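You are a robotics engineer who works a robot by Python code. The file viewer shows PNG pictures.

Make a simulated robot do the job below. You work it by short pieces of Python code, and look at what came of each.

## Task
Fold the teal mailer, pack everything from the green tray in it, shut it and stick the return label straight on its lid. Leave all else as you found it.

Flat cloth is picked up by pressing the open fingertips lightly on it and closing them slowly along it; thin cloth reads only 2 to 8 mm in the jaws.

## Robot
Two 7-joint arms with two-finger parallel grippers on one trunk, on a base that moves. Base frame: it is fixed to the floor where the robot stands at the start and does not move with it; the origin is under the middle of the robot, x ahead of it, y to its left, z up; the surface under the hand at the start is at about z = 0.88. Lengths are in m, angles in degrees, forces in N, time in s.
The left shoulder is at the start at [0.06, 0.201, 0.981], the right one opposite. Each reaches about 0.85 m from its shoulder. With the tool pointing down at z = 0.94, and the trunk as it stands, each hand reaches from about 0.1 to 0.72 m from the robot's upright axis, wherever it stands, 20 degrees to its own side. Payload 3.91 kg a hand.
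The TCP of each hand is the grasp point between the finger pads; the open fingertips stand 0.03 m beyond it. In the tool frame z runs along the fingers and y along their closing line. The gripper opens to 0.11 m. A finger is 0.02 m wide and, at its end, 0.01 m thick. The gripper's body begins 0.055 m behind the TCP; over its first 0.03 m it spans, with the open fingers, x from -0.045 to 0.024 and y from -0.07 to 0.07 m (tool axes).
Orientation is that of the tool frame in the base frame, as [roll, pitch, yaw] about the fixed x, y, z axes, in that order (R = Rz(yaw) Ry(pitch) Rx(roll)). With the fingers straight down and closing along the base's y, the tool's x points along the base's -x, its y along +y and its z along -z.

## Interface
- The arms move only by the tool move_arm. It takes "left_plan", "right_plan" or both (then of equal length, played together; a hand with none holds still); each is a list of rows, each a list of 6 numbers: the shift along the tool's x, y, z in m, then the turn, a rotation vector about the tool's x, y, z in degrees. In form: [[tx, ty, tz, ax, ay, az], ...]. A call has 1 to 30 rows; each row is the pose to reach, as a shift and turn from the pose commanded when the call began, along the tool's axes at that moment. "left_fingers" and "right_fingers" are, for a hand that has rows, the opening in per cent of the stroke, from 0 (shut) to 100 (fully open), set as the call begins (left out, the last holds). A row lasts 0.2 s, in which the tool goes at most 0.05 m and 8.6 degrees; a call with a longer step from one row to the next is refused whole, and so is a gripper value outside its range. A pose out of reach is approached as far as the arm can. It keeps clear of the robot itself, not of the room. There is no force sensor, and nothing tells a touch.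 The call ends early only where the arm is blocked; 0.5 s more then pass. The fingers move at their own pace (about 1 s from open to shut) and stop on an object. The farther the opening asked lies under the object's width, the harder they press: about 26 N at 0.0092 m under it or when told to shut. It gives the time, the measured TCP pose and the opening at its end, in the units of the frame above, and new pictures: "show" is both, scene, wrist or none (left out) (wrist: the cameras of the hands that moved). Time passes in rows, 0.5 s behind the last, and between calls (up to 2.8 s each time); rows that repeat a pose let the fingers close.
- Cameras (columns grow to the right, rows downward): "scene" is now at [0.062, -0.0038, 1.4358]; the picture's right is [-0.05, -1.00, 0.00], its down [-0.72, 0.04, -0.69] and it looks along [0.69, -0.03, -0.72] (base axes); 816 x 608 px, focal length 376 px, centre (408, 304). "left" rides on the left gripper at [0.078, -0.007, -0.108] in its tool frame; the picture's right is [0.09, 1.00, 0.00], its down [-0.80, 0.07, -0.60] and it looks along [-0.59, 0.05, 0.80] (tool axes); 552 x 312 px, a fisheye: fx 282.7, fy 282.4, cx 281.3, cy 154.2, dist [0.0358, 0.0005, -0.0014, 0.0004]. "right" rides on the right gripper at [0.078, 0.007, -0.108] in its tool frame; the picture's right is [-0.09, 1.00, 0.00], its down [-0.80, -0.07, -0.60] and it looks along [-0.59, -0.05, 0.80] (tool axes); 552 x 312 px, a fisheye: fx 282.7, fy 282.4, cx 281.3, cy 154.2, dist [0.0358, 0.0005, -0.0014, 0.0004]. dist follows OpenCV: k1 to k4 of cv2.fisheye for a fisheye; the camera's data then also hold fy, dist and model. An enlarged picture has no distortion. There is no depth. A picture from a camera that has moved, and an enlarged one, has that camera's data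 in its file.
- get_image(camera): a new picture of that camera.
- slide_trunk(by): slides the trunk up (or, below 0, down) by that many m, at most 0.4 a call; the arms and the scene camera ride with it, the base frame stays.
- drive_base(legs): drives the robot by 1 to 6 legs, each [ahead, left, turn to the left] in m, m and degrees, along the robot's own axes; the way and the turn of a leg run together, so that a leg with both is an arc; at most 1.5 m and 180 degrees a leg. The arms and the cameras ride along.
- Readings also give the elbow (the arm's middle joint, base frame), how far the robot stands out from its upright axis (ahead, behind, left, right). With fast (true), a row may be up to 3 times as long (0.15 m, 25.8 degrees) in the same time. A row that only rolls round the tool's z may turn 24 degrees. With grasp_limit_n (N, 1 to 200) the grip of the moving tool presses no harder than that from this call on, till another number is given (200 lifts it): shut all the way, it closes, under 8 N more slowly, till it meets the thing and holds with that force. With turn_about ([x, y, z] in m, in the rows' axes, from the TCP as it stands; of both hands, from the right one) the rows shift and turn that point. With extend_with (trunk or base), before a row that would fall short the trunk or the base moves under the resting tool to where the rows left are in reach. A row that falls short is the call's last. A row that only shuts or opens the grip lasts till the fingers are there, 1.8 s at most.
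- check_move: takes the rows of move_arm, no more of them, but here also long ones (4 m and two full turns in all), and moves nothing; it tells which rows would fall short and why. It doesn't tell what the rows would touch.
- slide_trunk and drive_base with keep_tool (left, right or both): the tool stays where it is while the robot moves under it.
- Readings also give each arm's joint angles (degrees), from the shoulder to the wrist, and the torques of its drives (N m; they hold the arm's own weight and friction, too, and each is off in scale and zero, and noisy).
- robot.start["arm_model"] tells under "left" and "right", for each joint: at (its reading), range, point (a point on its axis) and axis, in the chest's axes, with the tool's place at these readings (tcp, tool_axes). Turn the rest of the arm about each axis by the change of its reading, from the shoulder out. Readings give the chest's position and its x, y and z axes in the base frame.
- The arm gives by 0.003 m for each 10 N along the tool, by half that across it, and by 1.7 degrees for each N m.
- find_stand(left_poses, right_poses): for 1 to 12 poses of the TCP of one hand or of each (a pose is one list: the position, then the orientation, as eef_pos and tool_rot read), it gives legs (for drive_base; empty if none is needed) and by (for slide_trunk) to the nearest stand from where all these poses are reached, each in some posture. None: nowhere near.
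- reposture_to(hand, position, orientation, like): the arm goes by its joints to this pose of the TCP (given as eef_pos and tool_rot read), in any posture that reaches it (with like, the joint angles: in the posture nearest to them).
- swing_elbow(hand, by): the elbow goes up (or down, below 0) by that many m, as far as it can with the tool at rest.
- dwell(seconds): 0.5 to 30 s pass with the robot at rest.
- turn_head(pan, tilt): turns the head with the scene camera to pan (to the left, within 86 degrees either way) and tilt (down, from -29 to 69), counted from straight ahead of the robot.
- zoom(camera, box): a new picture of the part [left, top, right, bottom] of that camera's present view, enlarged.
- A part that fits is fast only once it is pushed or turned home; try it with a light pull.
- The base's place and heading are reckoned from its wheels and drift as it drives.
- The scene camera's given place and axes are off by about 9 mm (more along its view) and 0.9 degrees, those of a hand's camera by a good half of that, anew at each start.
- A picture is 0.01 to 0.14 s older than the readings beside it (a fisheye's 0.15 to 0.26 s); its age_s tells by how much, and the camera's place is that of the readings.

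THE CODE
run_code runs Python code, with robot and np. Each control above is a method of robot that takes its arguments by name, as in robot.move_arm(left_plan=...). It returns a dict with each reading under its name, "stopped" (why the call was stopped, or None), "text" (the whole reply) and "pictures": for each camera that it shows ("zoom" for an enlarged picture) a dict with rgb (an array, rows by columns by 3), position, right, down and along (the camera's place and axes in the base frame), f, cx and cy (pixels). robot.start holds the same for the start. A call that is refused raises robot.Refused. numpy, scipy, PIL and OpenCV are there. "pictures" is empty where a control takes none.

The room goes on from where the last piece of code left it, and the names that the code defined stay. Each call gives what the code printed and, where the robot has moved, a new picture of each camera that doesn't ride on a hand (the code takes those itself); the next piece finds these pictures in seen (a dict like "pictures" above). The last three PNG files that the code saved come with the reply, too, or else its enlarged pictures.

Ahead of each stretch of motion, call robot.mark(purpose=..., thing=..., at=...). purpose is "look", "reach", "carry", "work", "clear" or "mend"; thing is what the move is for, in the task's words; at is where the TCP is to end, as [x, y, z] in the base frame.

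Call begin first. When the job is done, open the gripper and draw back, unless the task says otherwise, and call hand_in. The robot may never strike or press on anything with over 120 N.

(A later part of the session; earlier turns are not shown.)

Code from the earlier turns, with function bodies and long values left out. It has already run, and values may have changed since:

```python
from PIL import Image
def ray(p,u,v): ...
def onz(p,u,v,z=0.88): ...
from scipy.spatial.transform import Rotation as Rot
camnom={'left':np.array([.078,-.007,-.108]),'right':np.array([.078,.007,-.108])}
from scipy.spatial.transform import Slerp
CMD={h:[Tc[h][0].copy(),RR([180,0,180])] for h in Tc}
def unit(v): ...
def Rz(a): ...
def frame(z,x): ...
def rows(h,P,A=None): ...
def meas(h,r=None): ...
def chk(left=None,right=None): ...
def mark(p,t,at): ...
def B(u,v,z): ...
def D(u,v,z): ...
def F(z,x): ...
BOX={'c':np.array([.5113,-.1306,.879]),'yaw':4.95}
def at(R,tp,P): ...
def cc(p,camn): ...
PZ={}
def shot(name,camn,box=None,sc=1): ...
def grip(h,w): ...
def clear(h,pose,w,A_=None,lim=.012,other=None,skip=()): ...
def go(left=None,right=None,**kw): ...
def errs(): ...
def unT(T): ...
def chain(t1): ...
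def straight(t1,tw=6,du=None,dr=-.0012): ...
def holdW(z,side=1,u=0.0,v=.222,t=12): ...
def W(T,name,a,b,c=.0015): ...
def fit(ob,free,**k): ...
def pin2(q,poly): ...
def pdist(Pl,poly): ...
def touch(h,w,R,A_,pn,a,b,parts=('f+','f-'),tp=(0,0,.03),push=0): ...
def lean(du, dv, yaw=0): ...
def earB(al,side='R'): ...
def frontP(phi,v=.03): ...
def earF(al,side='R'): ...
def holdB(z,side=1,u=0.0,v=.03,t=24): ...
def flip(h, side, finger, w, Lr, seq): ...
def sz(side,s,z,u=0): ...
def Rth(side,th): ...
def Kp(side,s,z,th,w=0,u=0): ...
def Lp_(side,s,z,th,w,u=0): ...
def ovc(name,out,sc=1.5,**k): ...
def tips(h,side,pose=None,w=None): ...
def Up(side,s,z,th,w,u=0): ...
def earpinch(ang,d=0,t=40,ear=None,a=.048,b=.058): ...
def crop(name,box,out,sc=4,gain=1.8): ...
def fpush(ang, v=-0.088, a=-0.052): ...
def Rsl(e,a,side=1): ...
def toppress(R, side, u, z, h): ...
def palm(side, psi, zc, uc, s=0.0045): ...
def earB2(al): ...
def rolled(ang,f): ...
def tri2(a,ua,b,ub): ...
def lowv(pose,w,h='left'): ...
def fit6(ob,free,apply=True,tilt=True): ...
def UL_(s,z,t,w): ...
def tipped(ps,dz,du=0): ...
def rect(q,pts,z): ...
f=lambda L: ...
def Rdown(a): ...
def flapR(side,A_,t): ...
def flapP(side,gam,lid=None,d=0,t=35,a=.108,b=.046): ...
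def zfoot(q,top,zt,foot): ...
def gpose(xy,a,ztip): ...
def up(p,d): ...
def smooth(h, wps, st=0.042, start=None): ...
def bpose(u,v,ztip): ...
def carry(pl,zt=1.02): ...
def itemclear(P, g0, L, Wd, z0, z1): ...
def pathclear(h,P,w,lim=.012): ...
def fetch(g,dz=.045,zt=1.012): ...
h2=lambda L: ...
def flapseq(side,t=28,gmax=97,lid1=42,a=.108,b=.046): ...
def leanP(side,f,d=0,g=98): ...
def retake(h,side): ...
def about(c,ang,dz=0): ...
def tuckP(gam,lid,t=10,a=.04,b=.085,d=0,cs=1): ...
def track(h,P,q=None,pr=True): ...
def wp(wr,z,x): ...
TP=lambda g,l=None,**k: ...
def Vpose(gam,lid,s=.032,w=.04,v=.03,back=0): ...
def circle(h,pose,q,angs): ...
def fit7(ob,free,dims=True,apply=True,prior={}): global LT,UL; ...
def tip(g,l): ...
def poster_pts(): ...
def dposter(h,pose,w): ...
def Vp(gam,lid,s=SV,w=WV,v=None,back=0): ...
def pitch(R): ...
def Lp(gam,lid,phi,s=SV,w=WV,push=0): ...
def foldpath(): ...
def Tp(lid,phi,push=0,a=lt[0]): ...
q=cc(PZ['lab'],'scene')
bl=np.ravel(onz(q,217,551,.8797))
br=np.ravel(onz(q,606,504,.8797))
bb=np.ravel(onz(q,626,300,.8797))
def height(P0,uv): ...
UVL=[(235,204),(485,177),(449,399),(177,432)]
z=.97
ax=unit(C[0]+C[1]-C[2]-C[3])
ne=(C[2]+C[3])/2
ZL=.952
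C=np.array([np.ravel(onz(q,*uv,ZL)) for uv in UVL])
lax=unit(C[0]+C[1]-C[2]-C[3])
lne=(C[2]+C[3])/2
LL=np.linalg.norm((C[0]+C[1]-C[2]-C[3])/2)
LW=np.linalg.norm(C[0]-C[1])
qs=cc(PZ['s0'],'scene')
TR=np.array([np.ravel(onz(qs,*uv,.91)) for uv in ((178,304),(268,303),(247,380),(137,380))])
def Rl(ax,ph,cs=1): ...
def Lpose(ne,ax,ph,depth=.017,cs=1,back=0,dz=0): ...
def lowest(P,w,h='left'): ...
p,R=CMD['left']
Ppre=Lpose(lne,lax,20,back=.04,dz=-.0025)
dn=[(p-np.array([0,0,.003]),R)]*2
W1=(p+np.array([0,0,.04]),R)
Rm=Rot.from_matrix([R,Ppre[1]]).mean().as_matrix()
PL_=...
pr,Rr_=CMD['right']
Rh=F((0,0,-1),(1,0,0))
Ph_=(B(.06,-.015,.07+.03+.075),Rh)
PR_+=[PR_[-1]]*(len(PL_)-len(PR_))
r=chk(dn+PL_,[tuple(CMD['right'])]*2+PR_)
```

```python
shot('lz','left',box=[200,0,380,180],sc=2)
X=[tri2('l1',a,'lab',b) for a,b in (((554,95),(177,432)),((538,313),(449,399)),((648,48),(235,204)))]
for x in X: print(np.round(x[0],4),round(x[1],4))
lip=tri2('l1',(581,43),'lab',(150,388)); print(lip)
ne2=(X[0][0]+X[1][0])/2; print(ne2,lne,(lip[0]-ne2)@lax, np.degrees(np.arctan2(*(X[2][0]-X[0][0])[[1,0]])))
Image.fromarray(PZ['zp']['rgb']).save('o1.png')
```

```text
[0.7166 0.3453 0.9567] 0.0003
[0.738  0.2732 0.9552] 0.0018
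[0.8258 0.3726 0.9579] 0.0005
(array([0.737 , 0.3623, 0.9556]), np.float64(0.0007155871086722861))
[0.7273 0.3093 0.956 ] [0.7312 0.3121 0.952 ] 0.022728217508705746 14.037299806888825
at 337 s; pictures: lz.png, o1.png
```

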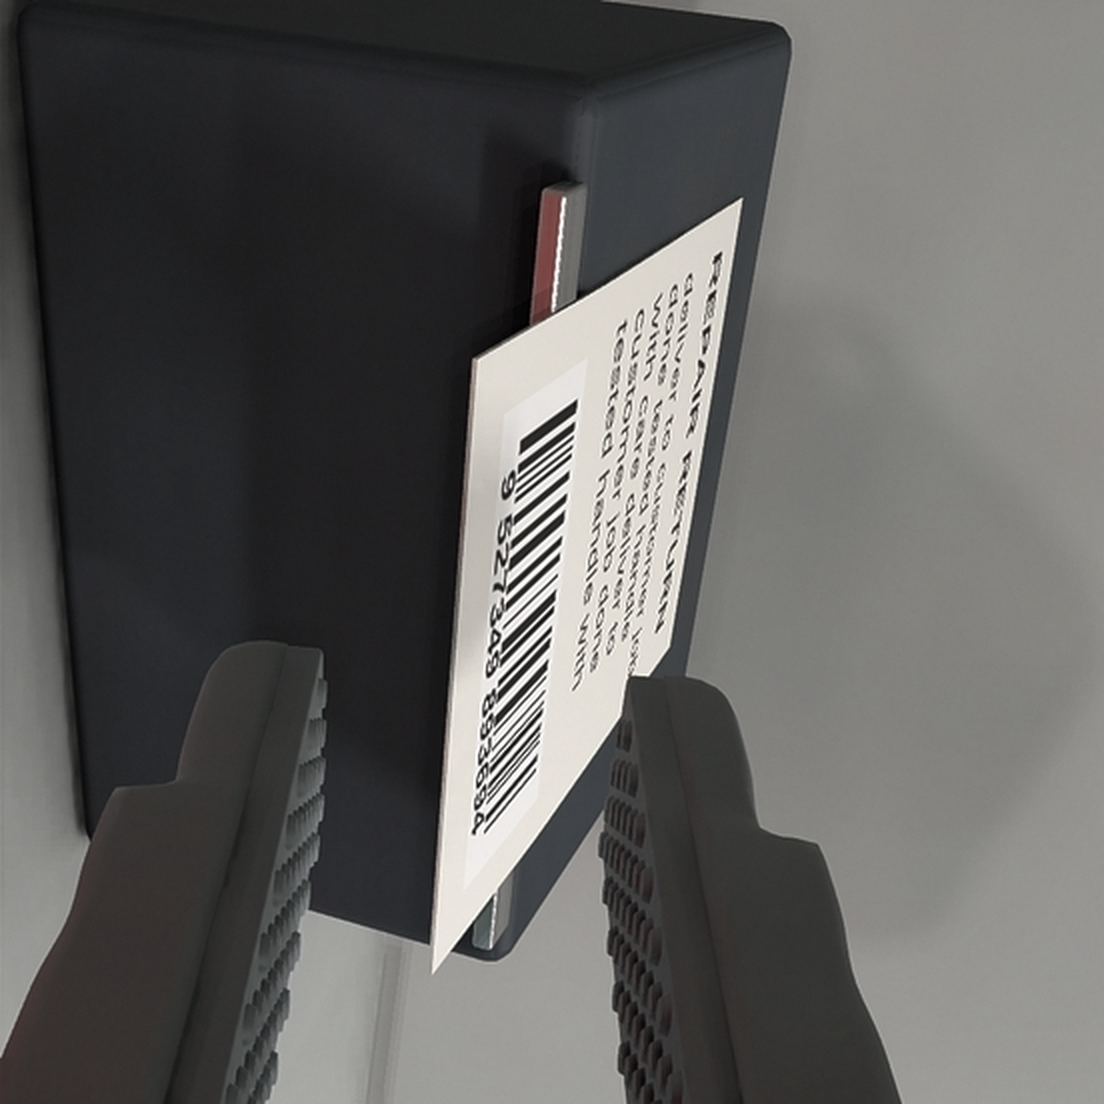

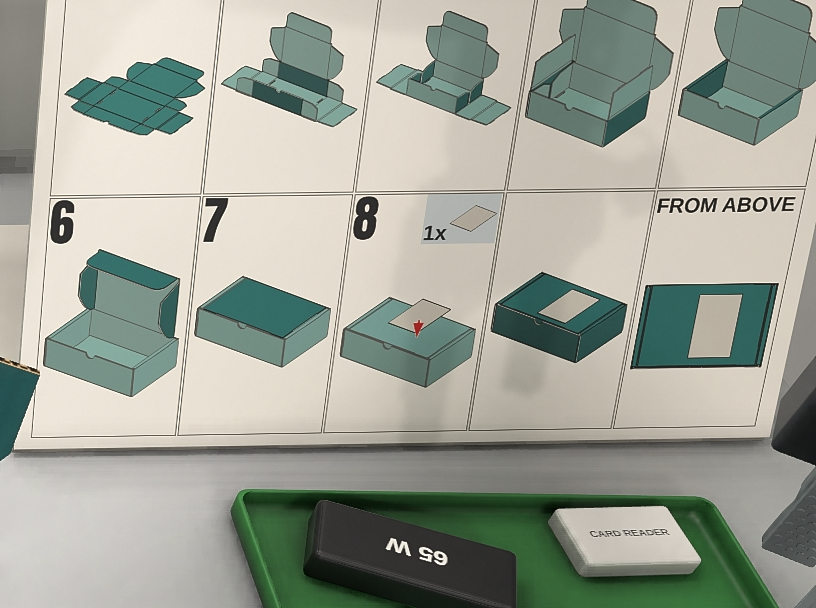

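```python
lne=ne2.copy(); lax=np.array([np.cos(np.radians(14.2)),np.sin(np.radians(14.2)),0])
eL=np.array([.002,.002,.001])
Pg=Lpose(lne-eL,lax,20,depth=.016,dz=-.003)
print(lowest(Pg,.0285))
mark('reach','return label',Pg[0])
go(left=smooth('left',[Pg],st=.018),quiet=True)
shot('lz0','left',box=[200,40,380,220],sc=1.5)
go(left=[Pg,up(Pg,.001),up(Pg,.002)],lf=0,grasp_limit_n=200)
errs()
shot('lz','left',box=[200,40,380,220],sc=1.5); shot('lab2','scene',box=[175,205,275,280])
```

```text
{'f+': np.float64(0.086), 'f-': np.float64(0.049), 'body': np.float64(0.045), 'wrist': np.float64(0.087), 'cam': np.float64(0.091), 'over tray': np.float64(0.047)}
left pos [0.7145 0.3099 0.9715] err mm [1.  5.6 7.3] rot err [ 0.5 -0.8  0.2] w 0.0011 q [-0.9, 64.1, -45.1, 65.2, -33.3, -28.0, -42.9]
right pos [ 0.6229 -0.3196  1.0549] err mm [-0.4  0.2  0.2] rot err [ 0.2  0.1 -0. ] w 0.0801 q [-11.2, 48.9, -10.0, 51.9, -12.4, 81.4, -120.0]
left cam err [0.9 4.  7.1] torq [-6.16, -11.51, 0.13, -1.46, -0.63, 0.34, 0.07]
right cam err [-0.   1.4 -0.2] torq [-5.36, -17.82, 1.14, -7.23, -0.07, -0.01, -0.18]
at 340 s; pictures: scene, lz0.png, lz.png, lab2.png
```

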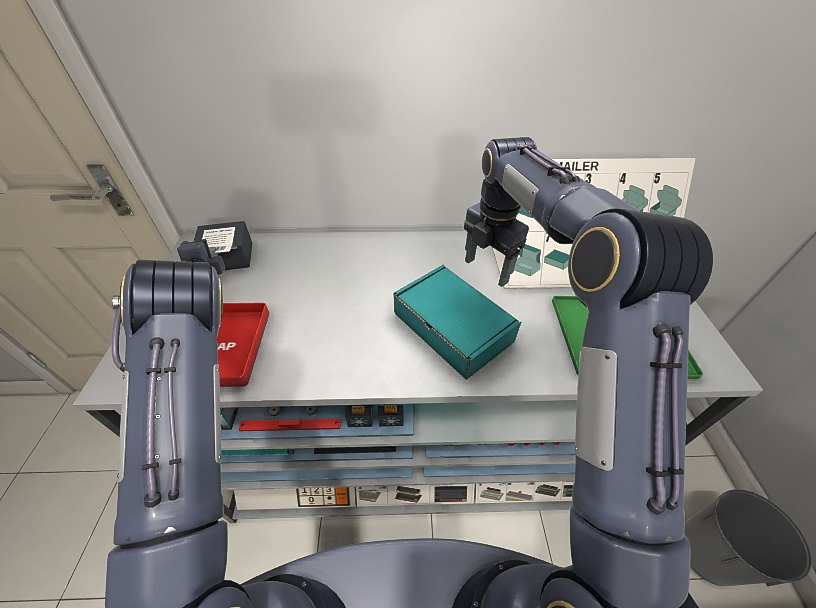

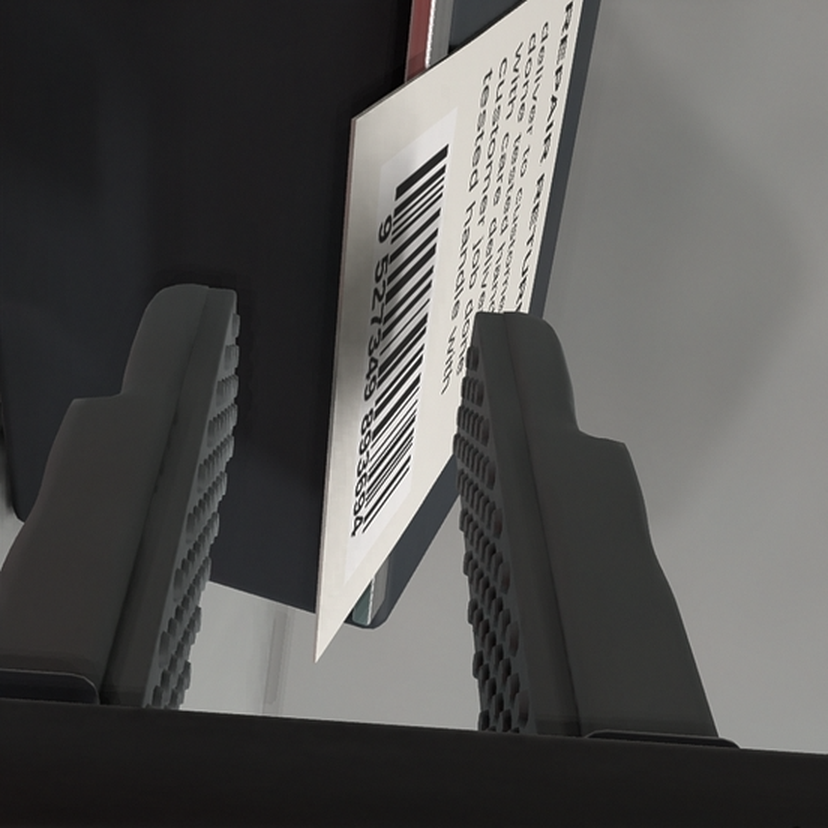

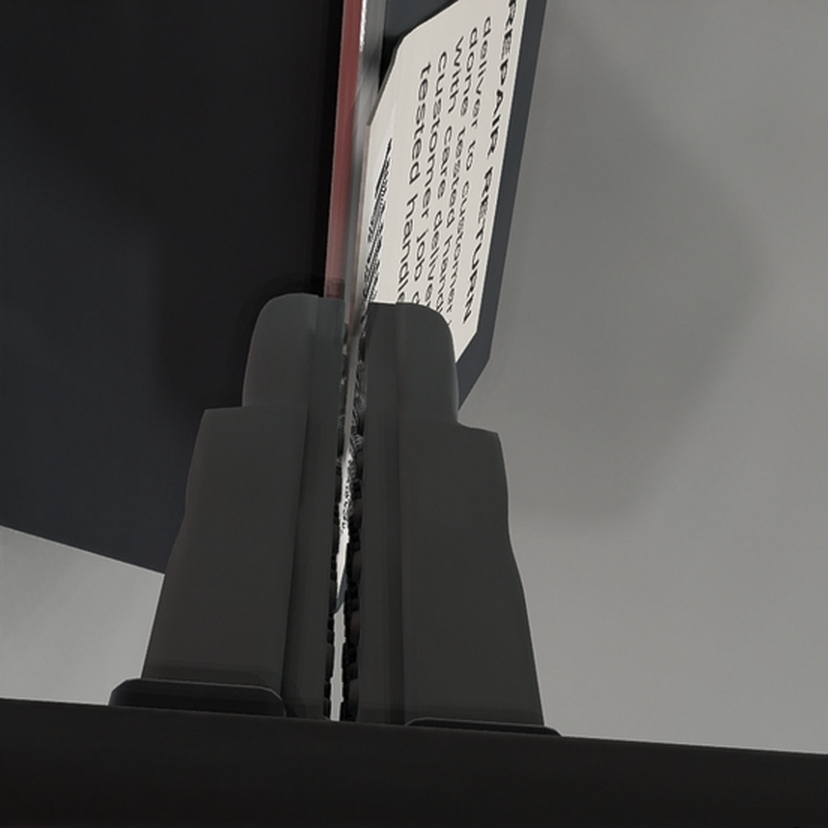

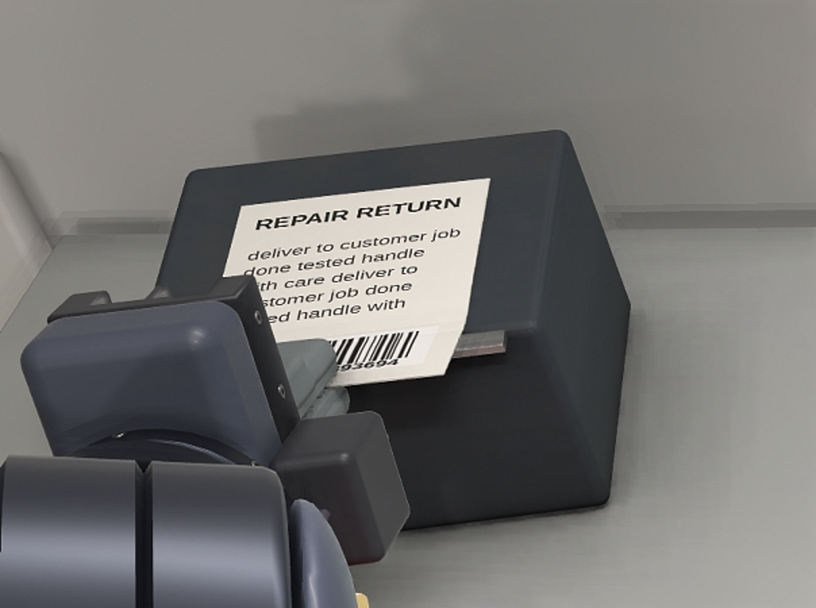

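```python
PL_=[(Pg[0]+lax*f+np.array([0,0,h_]),Pg[1]) for h_,f in ((.010,.0005),(.018,.002),(.027,.005),(.037,.009),(.047,.013),(.056,.017))]
mark('work','return label',PL_[-1][0])
go(left=PL_)
errs()
shot('lz','left',box=[180,0,400,220],sc=1.5); shot('lab2','scene',box=[165,195,275,280])
```

```text
left pos [0.7307 0.3117 1.0182] err mm [ 0.8  3.3 -0. ] rot err [0.1 0.3 0.2] w 0.0004 q [0.7, 58.6, -38.7, 60.5, -49.4, -19.3, -33.2]
right pos [ 0.623  -0.3194  1.0551] err mm [-0.3  0.4  0.4] rot err [ 0.2  0.1 -0. ] w 0.0801 q [-11.3, 48.7, -10.1, 52.1, -12.4, 81.3, -120.0]
left cam err [0.3 2.4 1.8] torq [-6.74, -18.59, -1.14, -6.12, 0.32, -0.58, 0.06]
right cam err [0.1 1.5 0.1] torq [-5.35, -17.62, 1.19, -7.33, -0.07, 0.0, -0.18]
at 342 s; pictures: scene, lz.png, lab2.png
```

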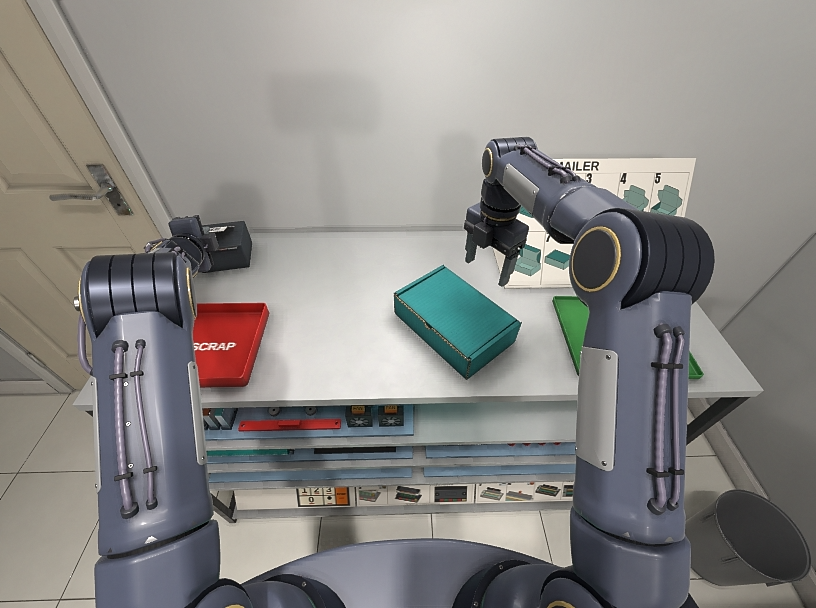

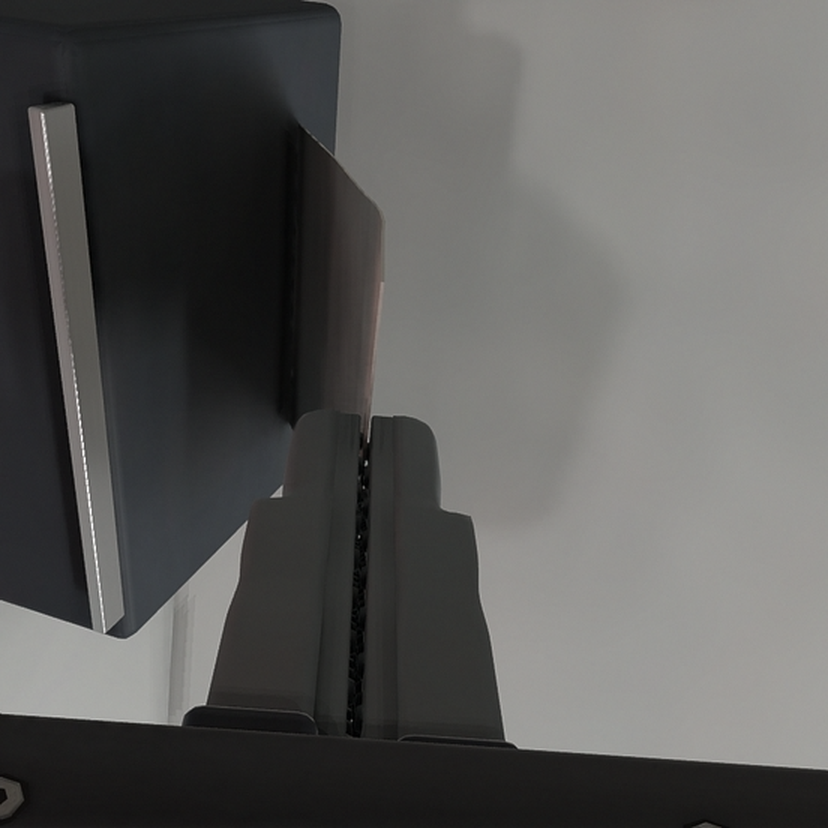

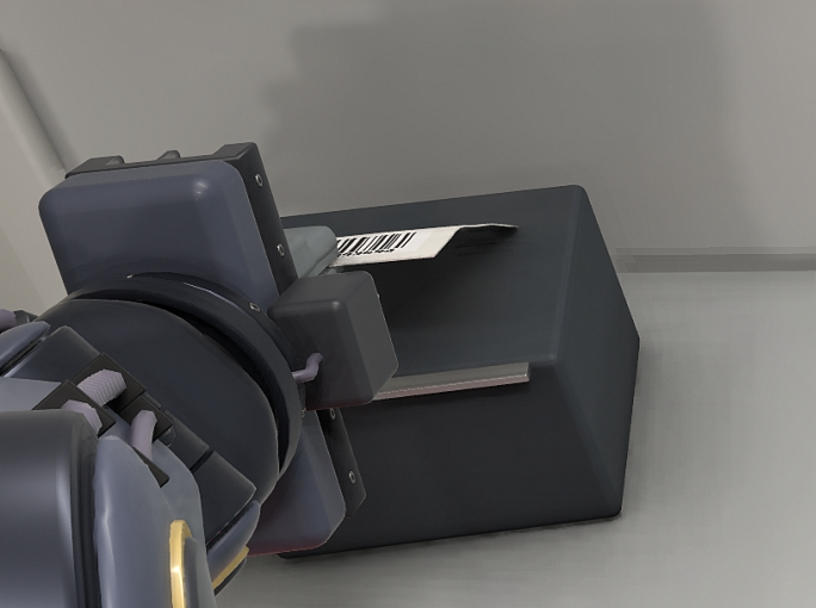

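```python
PL_=[(Pg[0]+lax*f+np.array([0,0,h_]),Pg[1]) for h_,f in ((.065,.022),(.075,.027),(.087,.030),(.10,.030))]
print(robot.check_move(left_plan=rows('left',PL_))['text'])
mark('work','return label',PL_[-1][0])
go(left=PL_)
errs()
shot('lz','left',box=[180,0,400,220],sc=1.5); shot('lab2','scene',box=[155,180,275,280])
```

```text
every row is in reach
left pos [0.7423 0.3158 1.0637] err mm [-0.2  4.2  1.5] rot err [0.3 0.4 0.2] w 0.0004 q [3.3, 55.1, -31.2, 54.7, -73.3, -13.0, -15.1]
right pos [ 0.6231 -0.3193  1.055 ] err mm [-0.2  0.5  0.3] rot err [ 0.2  0.1 -0. ] w 0.0801 q [-11.3, 48.7, -10.0, 52.1, -12.4, 81.3, -120.0]
left cam err [0.6 3.6 1.6] torq [-7.09, -18.96, -0.32, -6.67, 0.26, -0.36, 0.09]
right cam err [ 0.2  1.6 -0. ] torq [-5.43, -17.79, 1.2, -7.23, -0.07, -0.01, -0.17]
at 344 s; pictures: scene, lz.png, lab2.png
```

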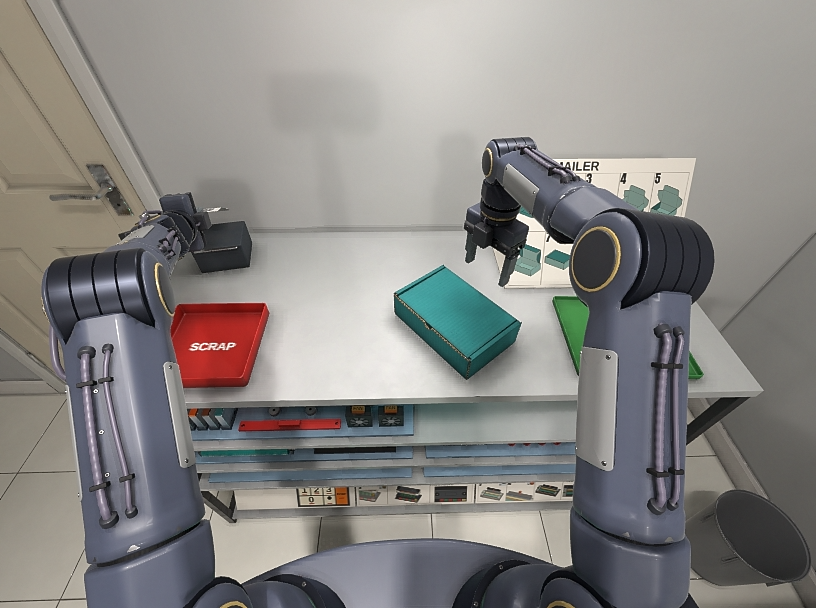

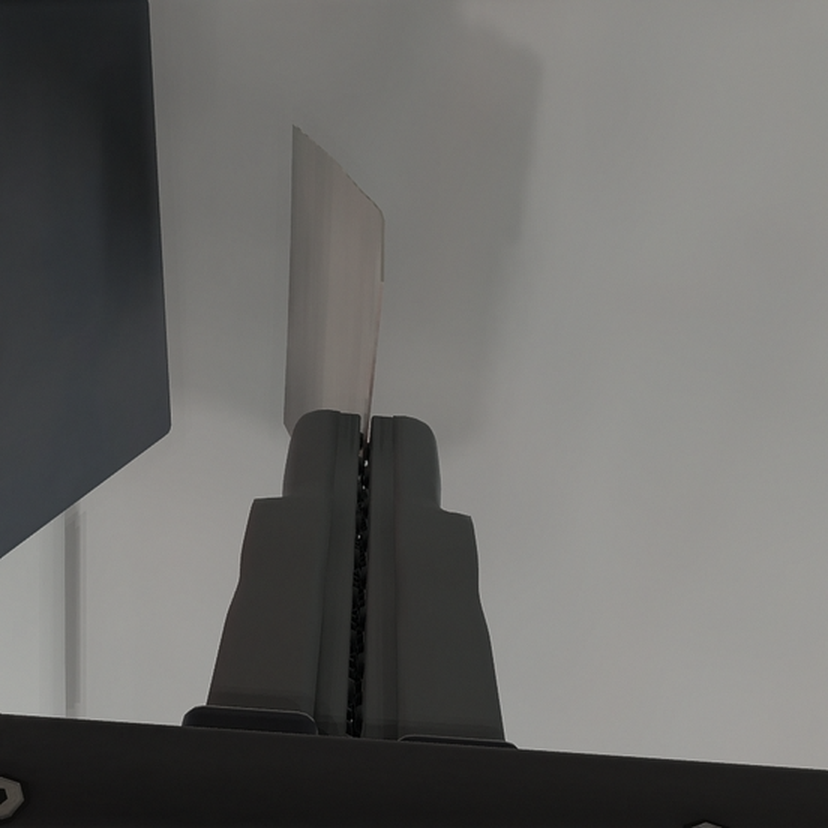

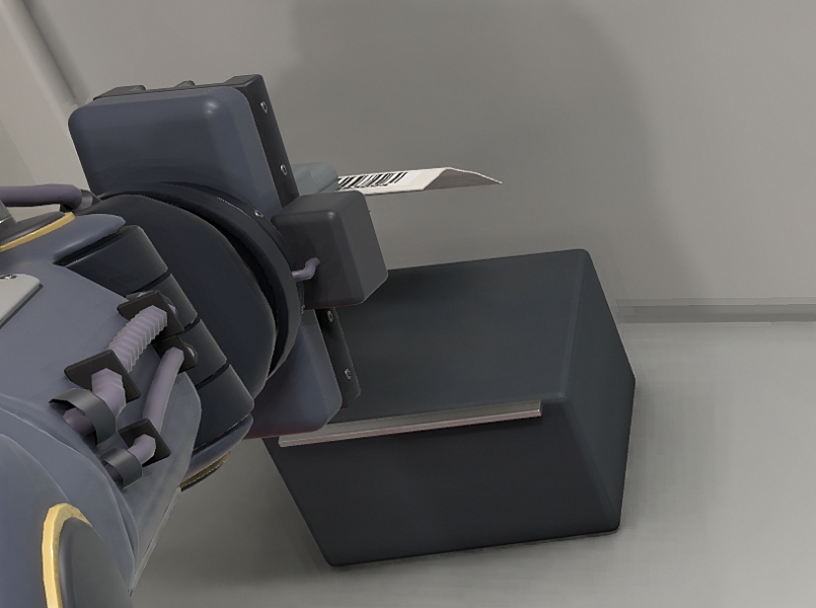

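```python
shot('lz','left',box=[220,20,320,150],sc=2); crop('lz',(0,0,PZ['lz']['rgb'].shape[1],PZ['lz']['rgb'].shape[0]),'o1',sc=2,gain=1.9)
shot('lab2','scene',box=[195,195,240,225])
```

```text
at 344 s; pictures: lz.png, o1.png, lab2.png
```

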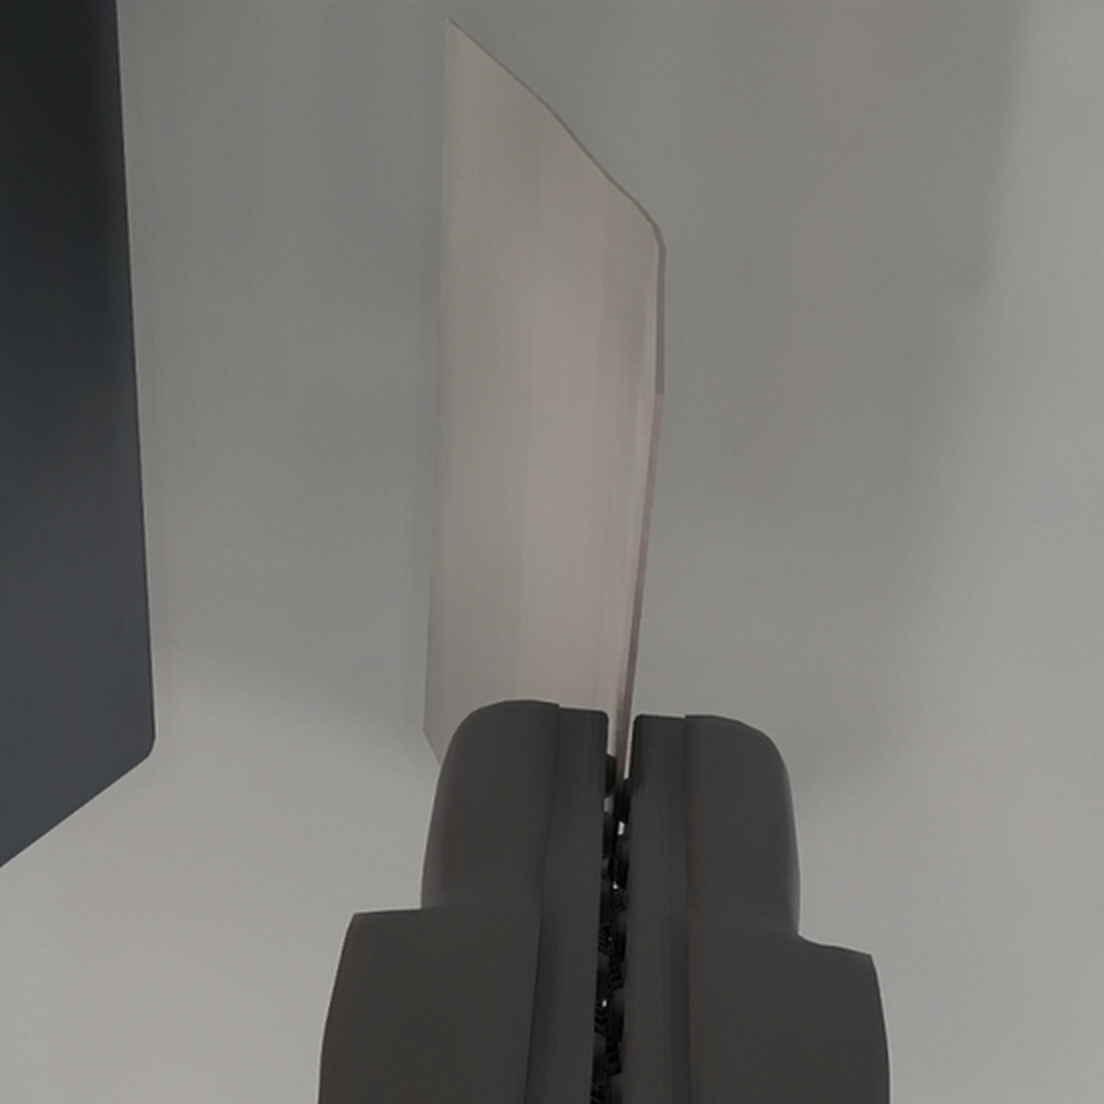

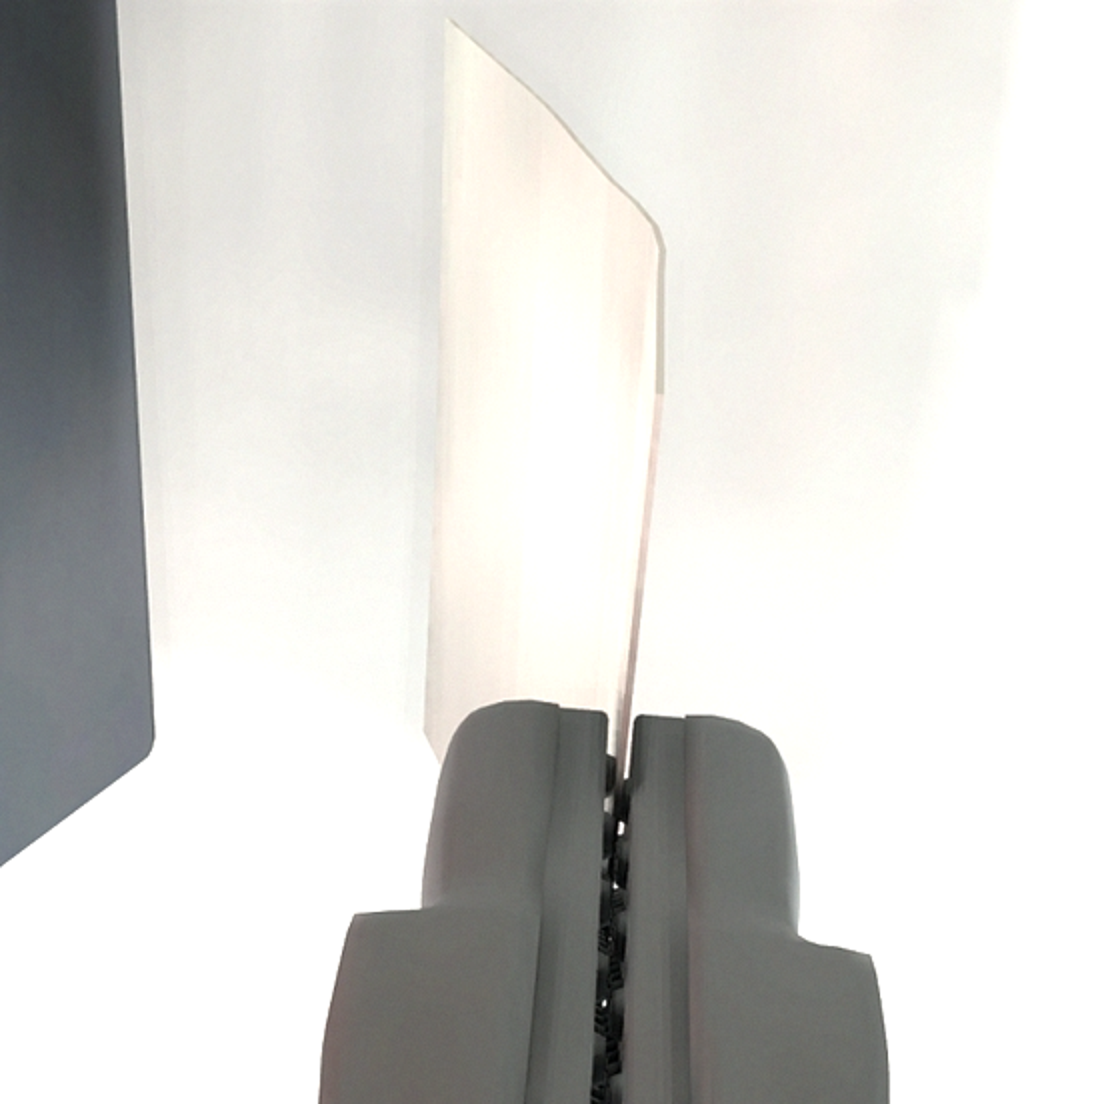

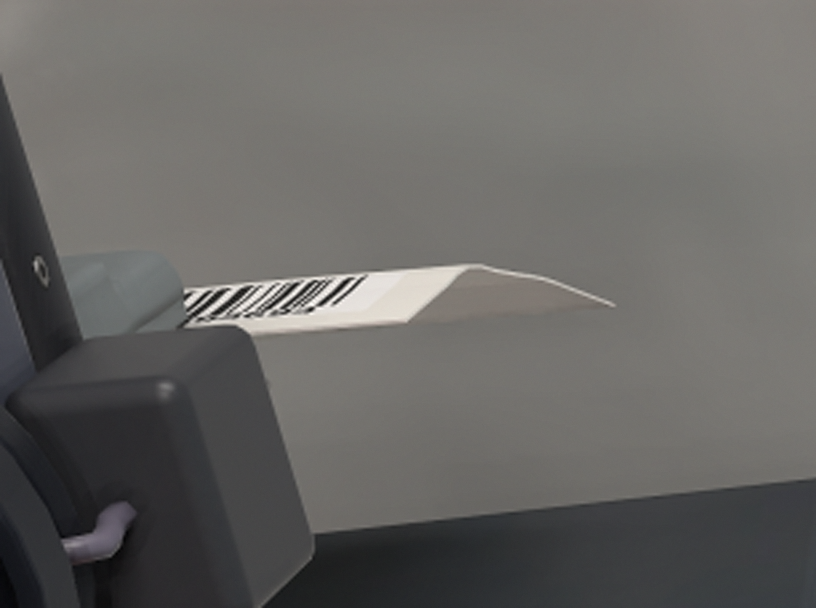

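```python
ql=cc(PZ['lz'],'left'); pc=ql['position']; Rm=meas('left')[1]; ptool=PZ['lz']['position']-Rm@camnom['left']
def tool(X): return Rm.T@(X-ptool)
def onplane(uv,ax,val,nm='lz'):
    q=cc(PZ[nm],PZ[nm]['cam']); sc=PZ[nm]['sc']; o,d=ray(q,(uv[0]+.5)/sc-.5,(uv[1]+.5)/sc-.5); o=tool(o); d=Rm.T@d; t=(val-o[ax])/d[ax]; return o+t*d
X,e=tri2('lz',(424,732),'lab2',(615,306)); print('far right',np.round(tool(X),4),e)
print('near right (scene on y=0)',np.round(onplane((408,322),1,0,'lab2'),4))
for x0 in (.036,.038,.040):
    print(x0,[tuple(np.round(onplane(uv,0,x0)[1:],4)) for uv in ((661,393),(662,250),(652,220),(610,178),(548,107),(449,19))], np.round(onplane((424,732),0,x0-.0765),4))
shot('sz','scene',box=[380,250,540,390])
ob=[('sz','lid','UL',-.105,440,463),('sz','lid','UL',.105,140,204),('sz','outR',.075,-.0685,675,313),('sz','outR',.075,0,643,404),('sz','outR',-.075,0,436,563),('sz','outL',-.075,0,126,277),('sz','outL',.075,.0685,337,64),
    ('sz','front',-.0666,None,170,236),('sz','front',-.0666,None,400,436),('sz','front',0,None,200,347,-1),('sz','front',0,None,380,513,-1),('sz','back',.0666,None,380,98,-1),('sz','back',.0666,None,620,275,-1)]
fit7(ob,['lid','front','back'],dims=False,prior={'front':(88,.5),'back':(90.5,.4),'lid':(89,.5)})
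ovc('sz','o1',sc=1.3); shot('r1','right',sc=2); ovc('r1','o2',sc=2.5)
```

```text
far right [-0.0407 -0.022   0.1276] 0.0034008944453961997
near right (scene on y=0) [-0.0444  0.      0.0041]
0.036 [(np.float64(0.0002), np.float64(0.0147)), (np.float64(0.0003), np.float64(0.0449)), (np.float64(-0.0004), np.float64(0.0525)), (np.float64(-0.0035), np.float64(0.0635)), (np.float64(-0.009), np.float64(0.0858)), (np.float64(-0.0197), np.float64(0.1202))] [-0.0405 -0.0203  0.128 ]
0.038 [(np.float64(0.0), np.float64(0.0083)), (np.float64(0.0001), np.float64(0.0368)), (np.float64(-0.0006), np.float64(0.044)), (np.float64(-0.0035), np.float64(0.0545)), (np.float64(-0.0087), np.float64(0.0755)), (np.float64(-0.0188), np.float64(0.1081))] [-0.0385 -0.02    0.1239]
0.04 [(np.float64(-0.0002), np.float64(0.0018)), (np.float64(-0.0001), np.float64(0.0287)), (np.float64(-0.0007), np.float64(0.0355)), (np.float64(-0.0035), np.float64(0.0454)), (np.float64(-0.0084), np.float64(0.0652)), (np.float64(-0.0179), np.float64(0.096))] [-0.0365 -0.0197  0.1197]
shift mm,yaw [-1.6  1.4  0.3] UL,LT 0.1459 0.0627 {'lid': 89.4, 'front': 88.6, 'back': 91.4} res [-0.   1.3  0.2 -1.2  0.3 -0.1  0.9 -1.7  0.5  1.1 -0.7 -0.7 -0.2 -0.7  0.6 -0.7 -0.7 -1.1  0.1 -0. ]
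{'c': array([ 0.5929, -0.2636,  0.8797]), 'yaw': -47.96599906362242}
at 344 s; pictures: o1.png, r1.png, o2.png
```

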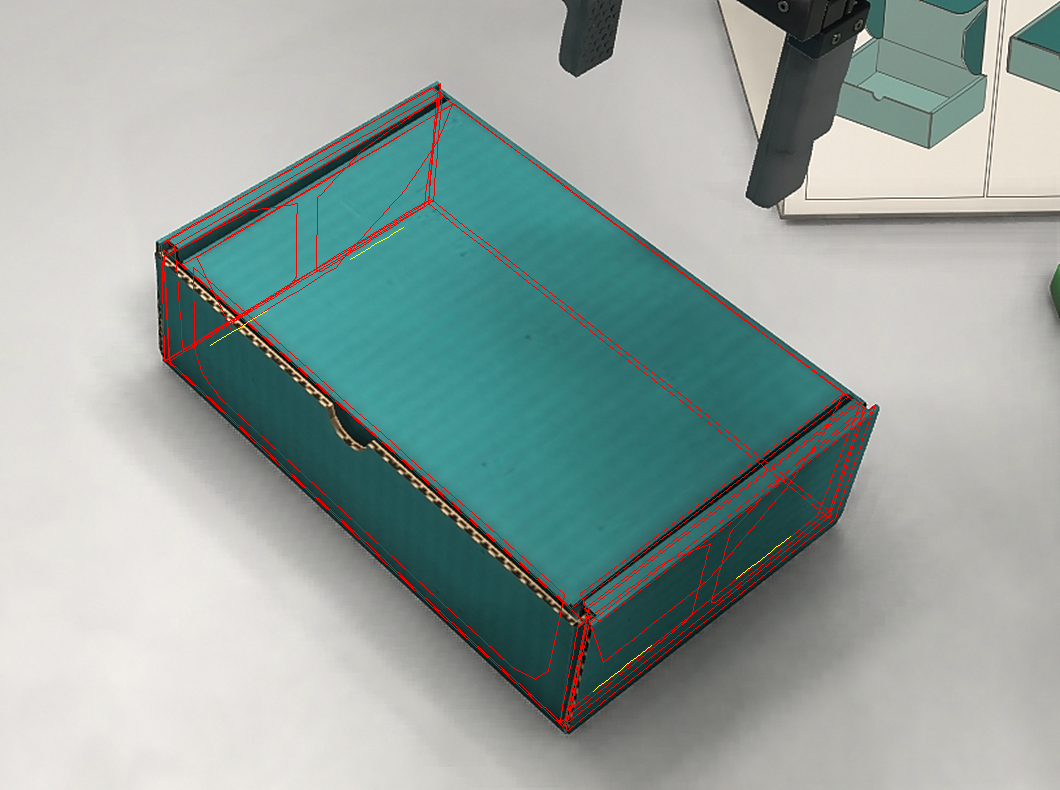

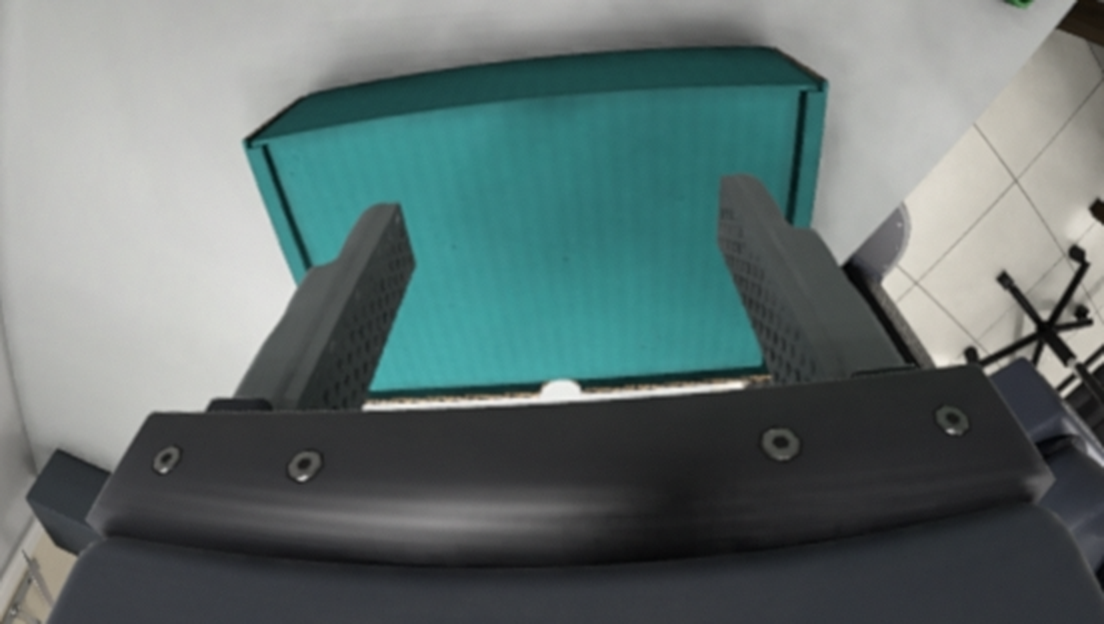

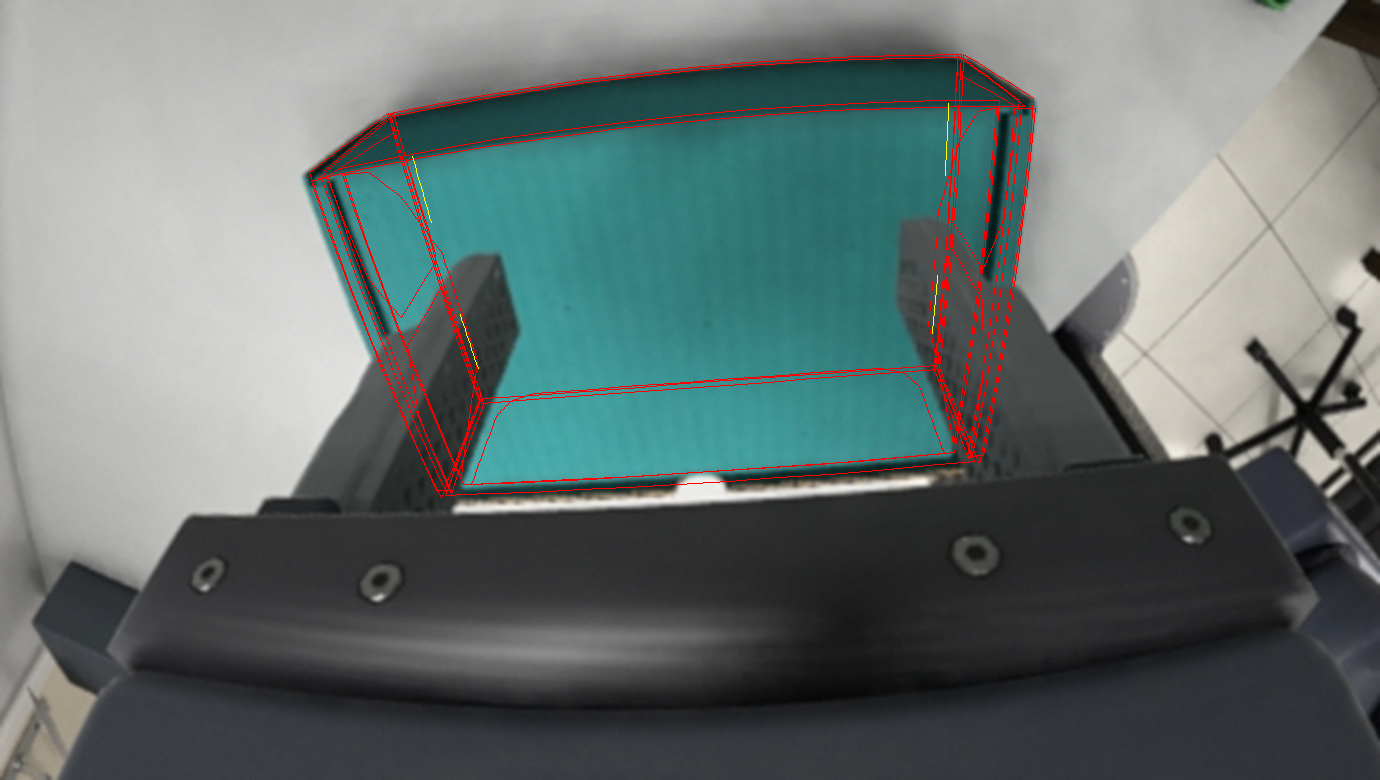

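```python
ZLID=.070; VL=-.018; UF=.0588
far=np.array([-.003,-.020,.126])
Rp=Rl(D(1,0,0),20,1); print(np.round(Rz(-BOX['yaw'])@Rp,2))
Ptouch=at(Rp,far,B(UF,VL,ZLID)); Phov=up(Ptouch,.02)
p,R=CMD['left']
sl=Slerp([0,1],Rot.from_matrix([R,Rp]))
PL_=smooth('left',[(p+np.array([-.07,-.06,0]),sl(.1).as_matrix()),(np.array([.57,-.06,1.055]),sl(.75).as_matrix()),(Phov[0]+D(-.03,.02,.012),Rp),Phov],st=.04)
print(len(PL_)); track('left',PL_)
print([round(float((P_[0]+P_[1]@far)[2]),3) for P_ in PL_]); print(pathclear('left',PL_,.001,lim=.03))
r=chk(PL_); assert 'every row is in reach' in r['text']
mark('carry','return label',Phov[0])
go(left=PL_)
errs()
shot('r1','right',sc=2); shot('l1','left',sc=2); shot('sz','scene',box=[380,250,540,390])
```

```text
[[-0.    0.34  0.94]
 [ 1.   -0.    0.  ]
 [ 0.    0.94 -0.34]]
16
0 [ -3.  52. -39.  67. -56. -20. -30.] 0.0 elb [0.29 0.1  1.28]
3 [-15.  44. -43.  89. -49. -32. -45.] 0.0 elb [0.25 0.07 1.33]
6 [-23.  39. -41. 101. -51. -39. -52.] 0.0 elb [0.23 0.05 1.36]
9 [-30.  39. -37. 108. -54. -42. -56.] 0.0 elb [0.22 0.03 1.37]
12 [-36.  42. -31. 109. -55. -43. -57.] 0.0 elb [0.22 0.   1.36]
15 [-42.  49. -27. 104. -49. -41. -59.] 0.0 elb [ 0.23 -0.04  1.35]
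[1.0, 1.0, 1.0, 0.999, 0.998, 0.997, 0.996, 0.995, 0.994, 0.993, 0.991, 0.989, 0.986, 0.983, 0.976, 0.97]
{}
every row is in reach
left pos [ 0.5457 -0.2329  1.0298] err mm [-0.8  1.6 -1.8] rot err [ 0.7  0.4 -0.1] w 0.0004 q [-39.8, 48.0, -24.3, 104.0, -50.0, -39.0, -60.3]
right pos [ 0.6231 -0.3207  1.0551] err mm [-0.2 -0.9  0.4] rot err [ 0.3 -0.  -0. ] w 0.0801 q [-11.2, 48.8, -10.0, 51.9, -12.4, 81.5, -120.0]
left cam err [-1.   2.4  0.1] torq [-3.94, -13.58, 0.8, -4.78, 0.23, -0.94, 0.16]
right cam err [-0.2  0.1  0.9] torq [-5.38, -17.52, 1.18, -7.36, -0.08, -0.01, -0.18]
at 348 s; pictures: scene, r1.png, l1.png, sz.png
```

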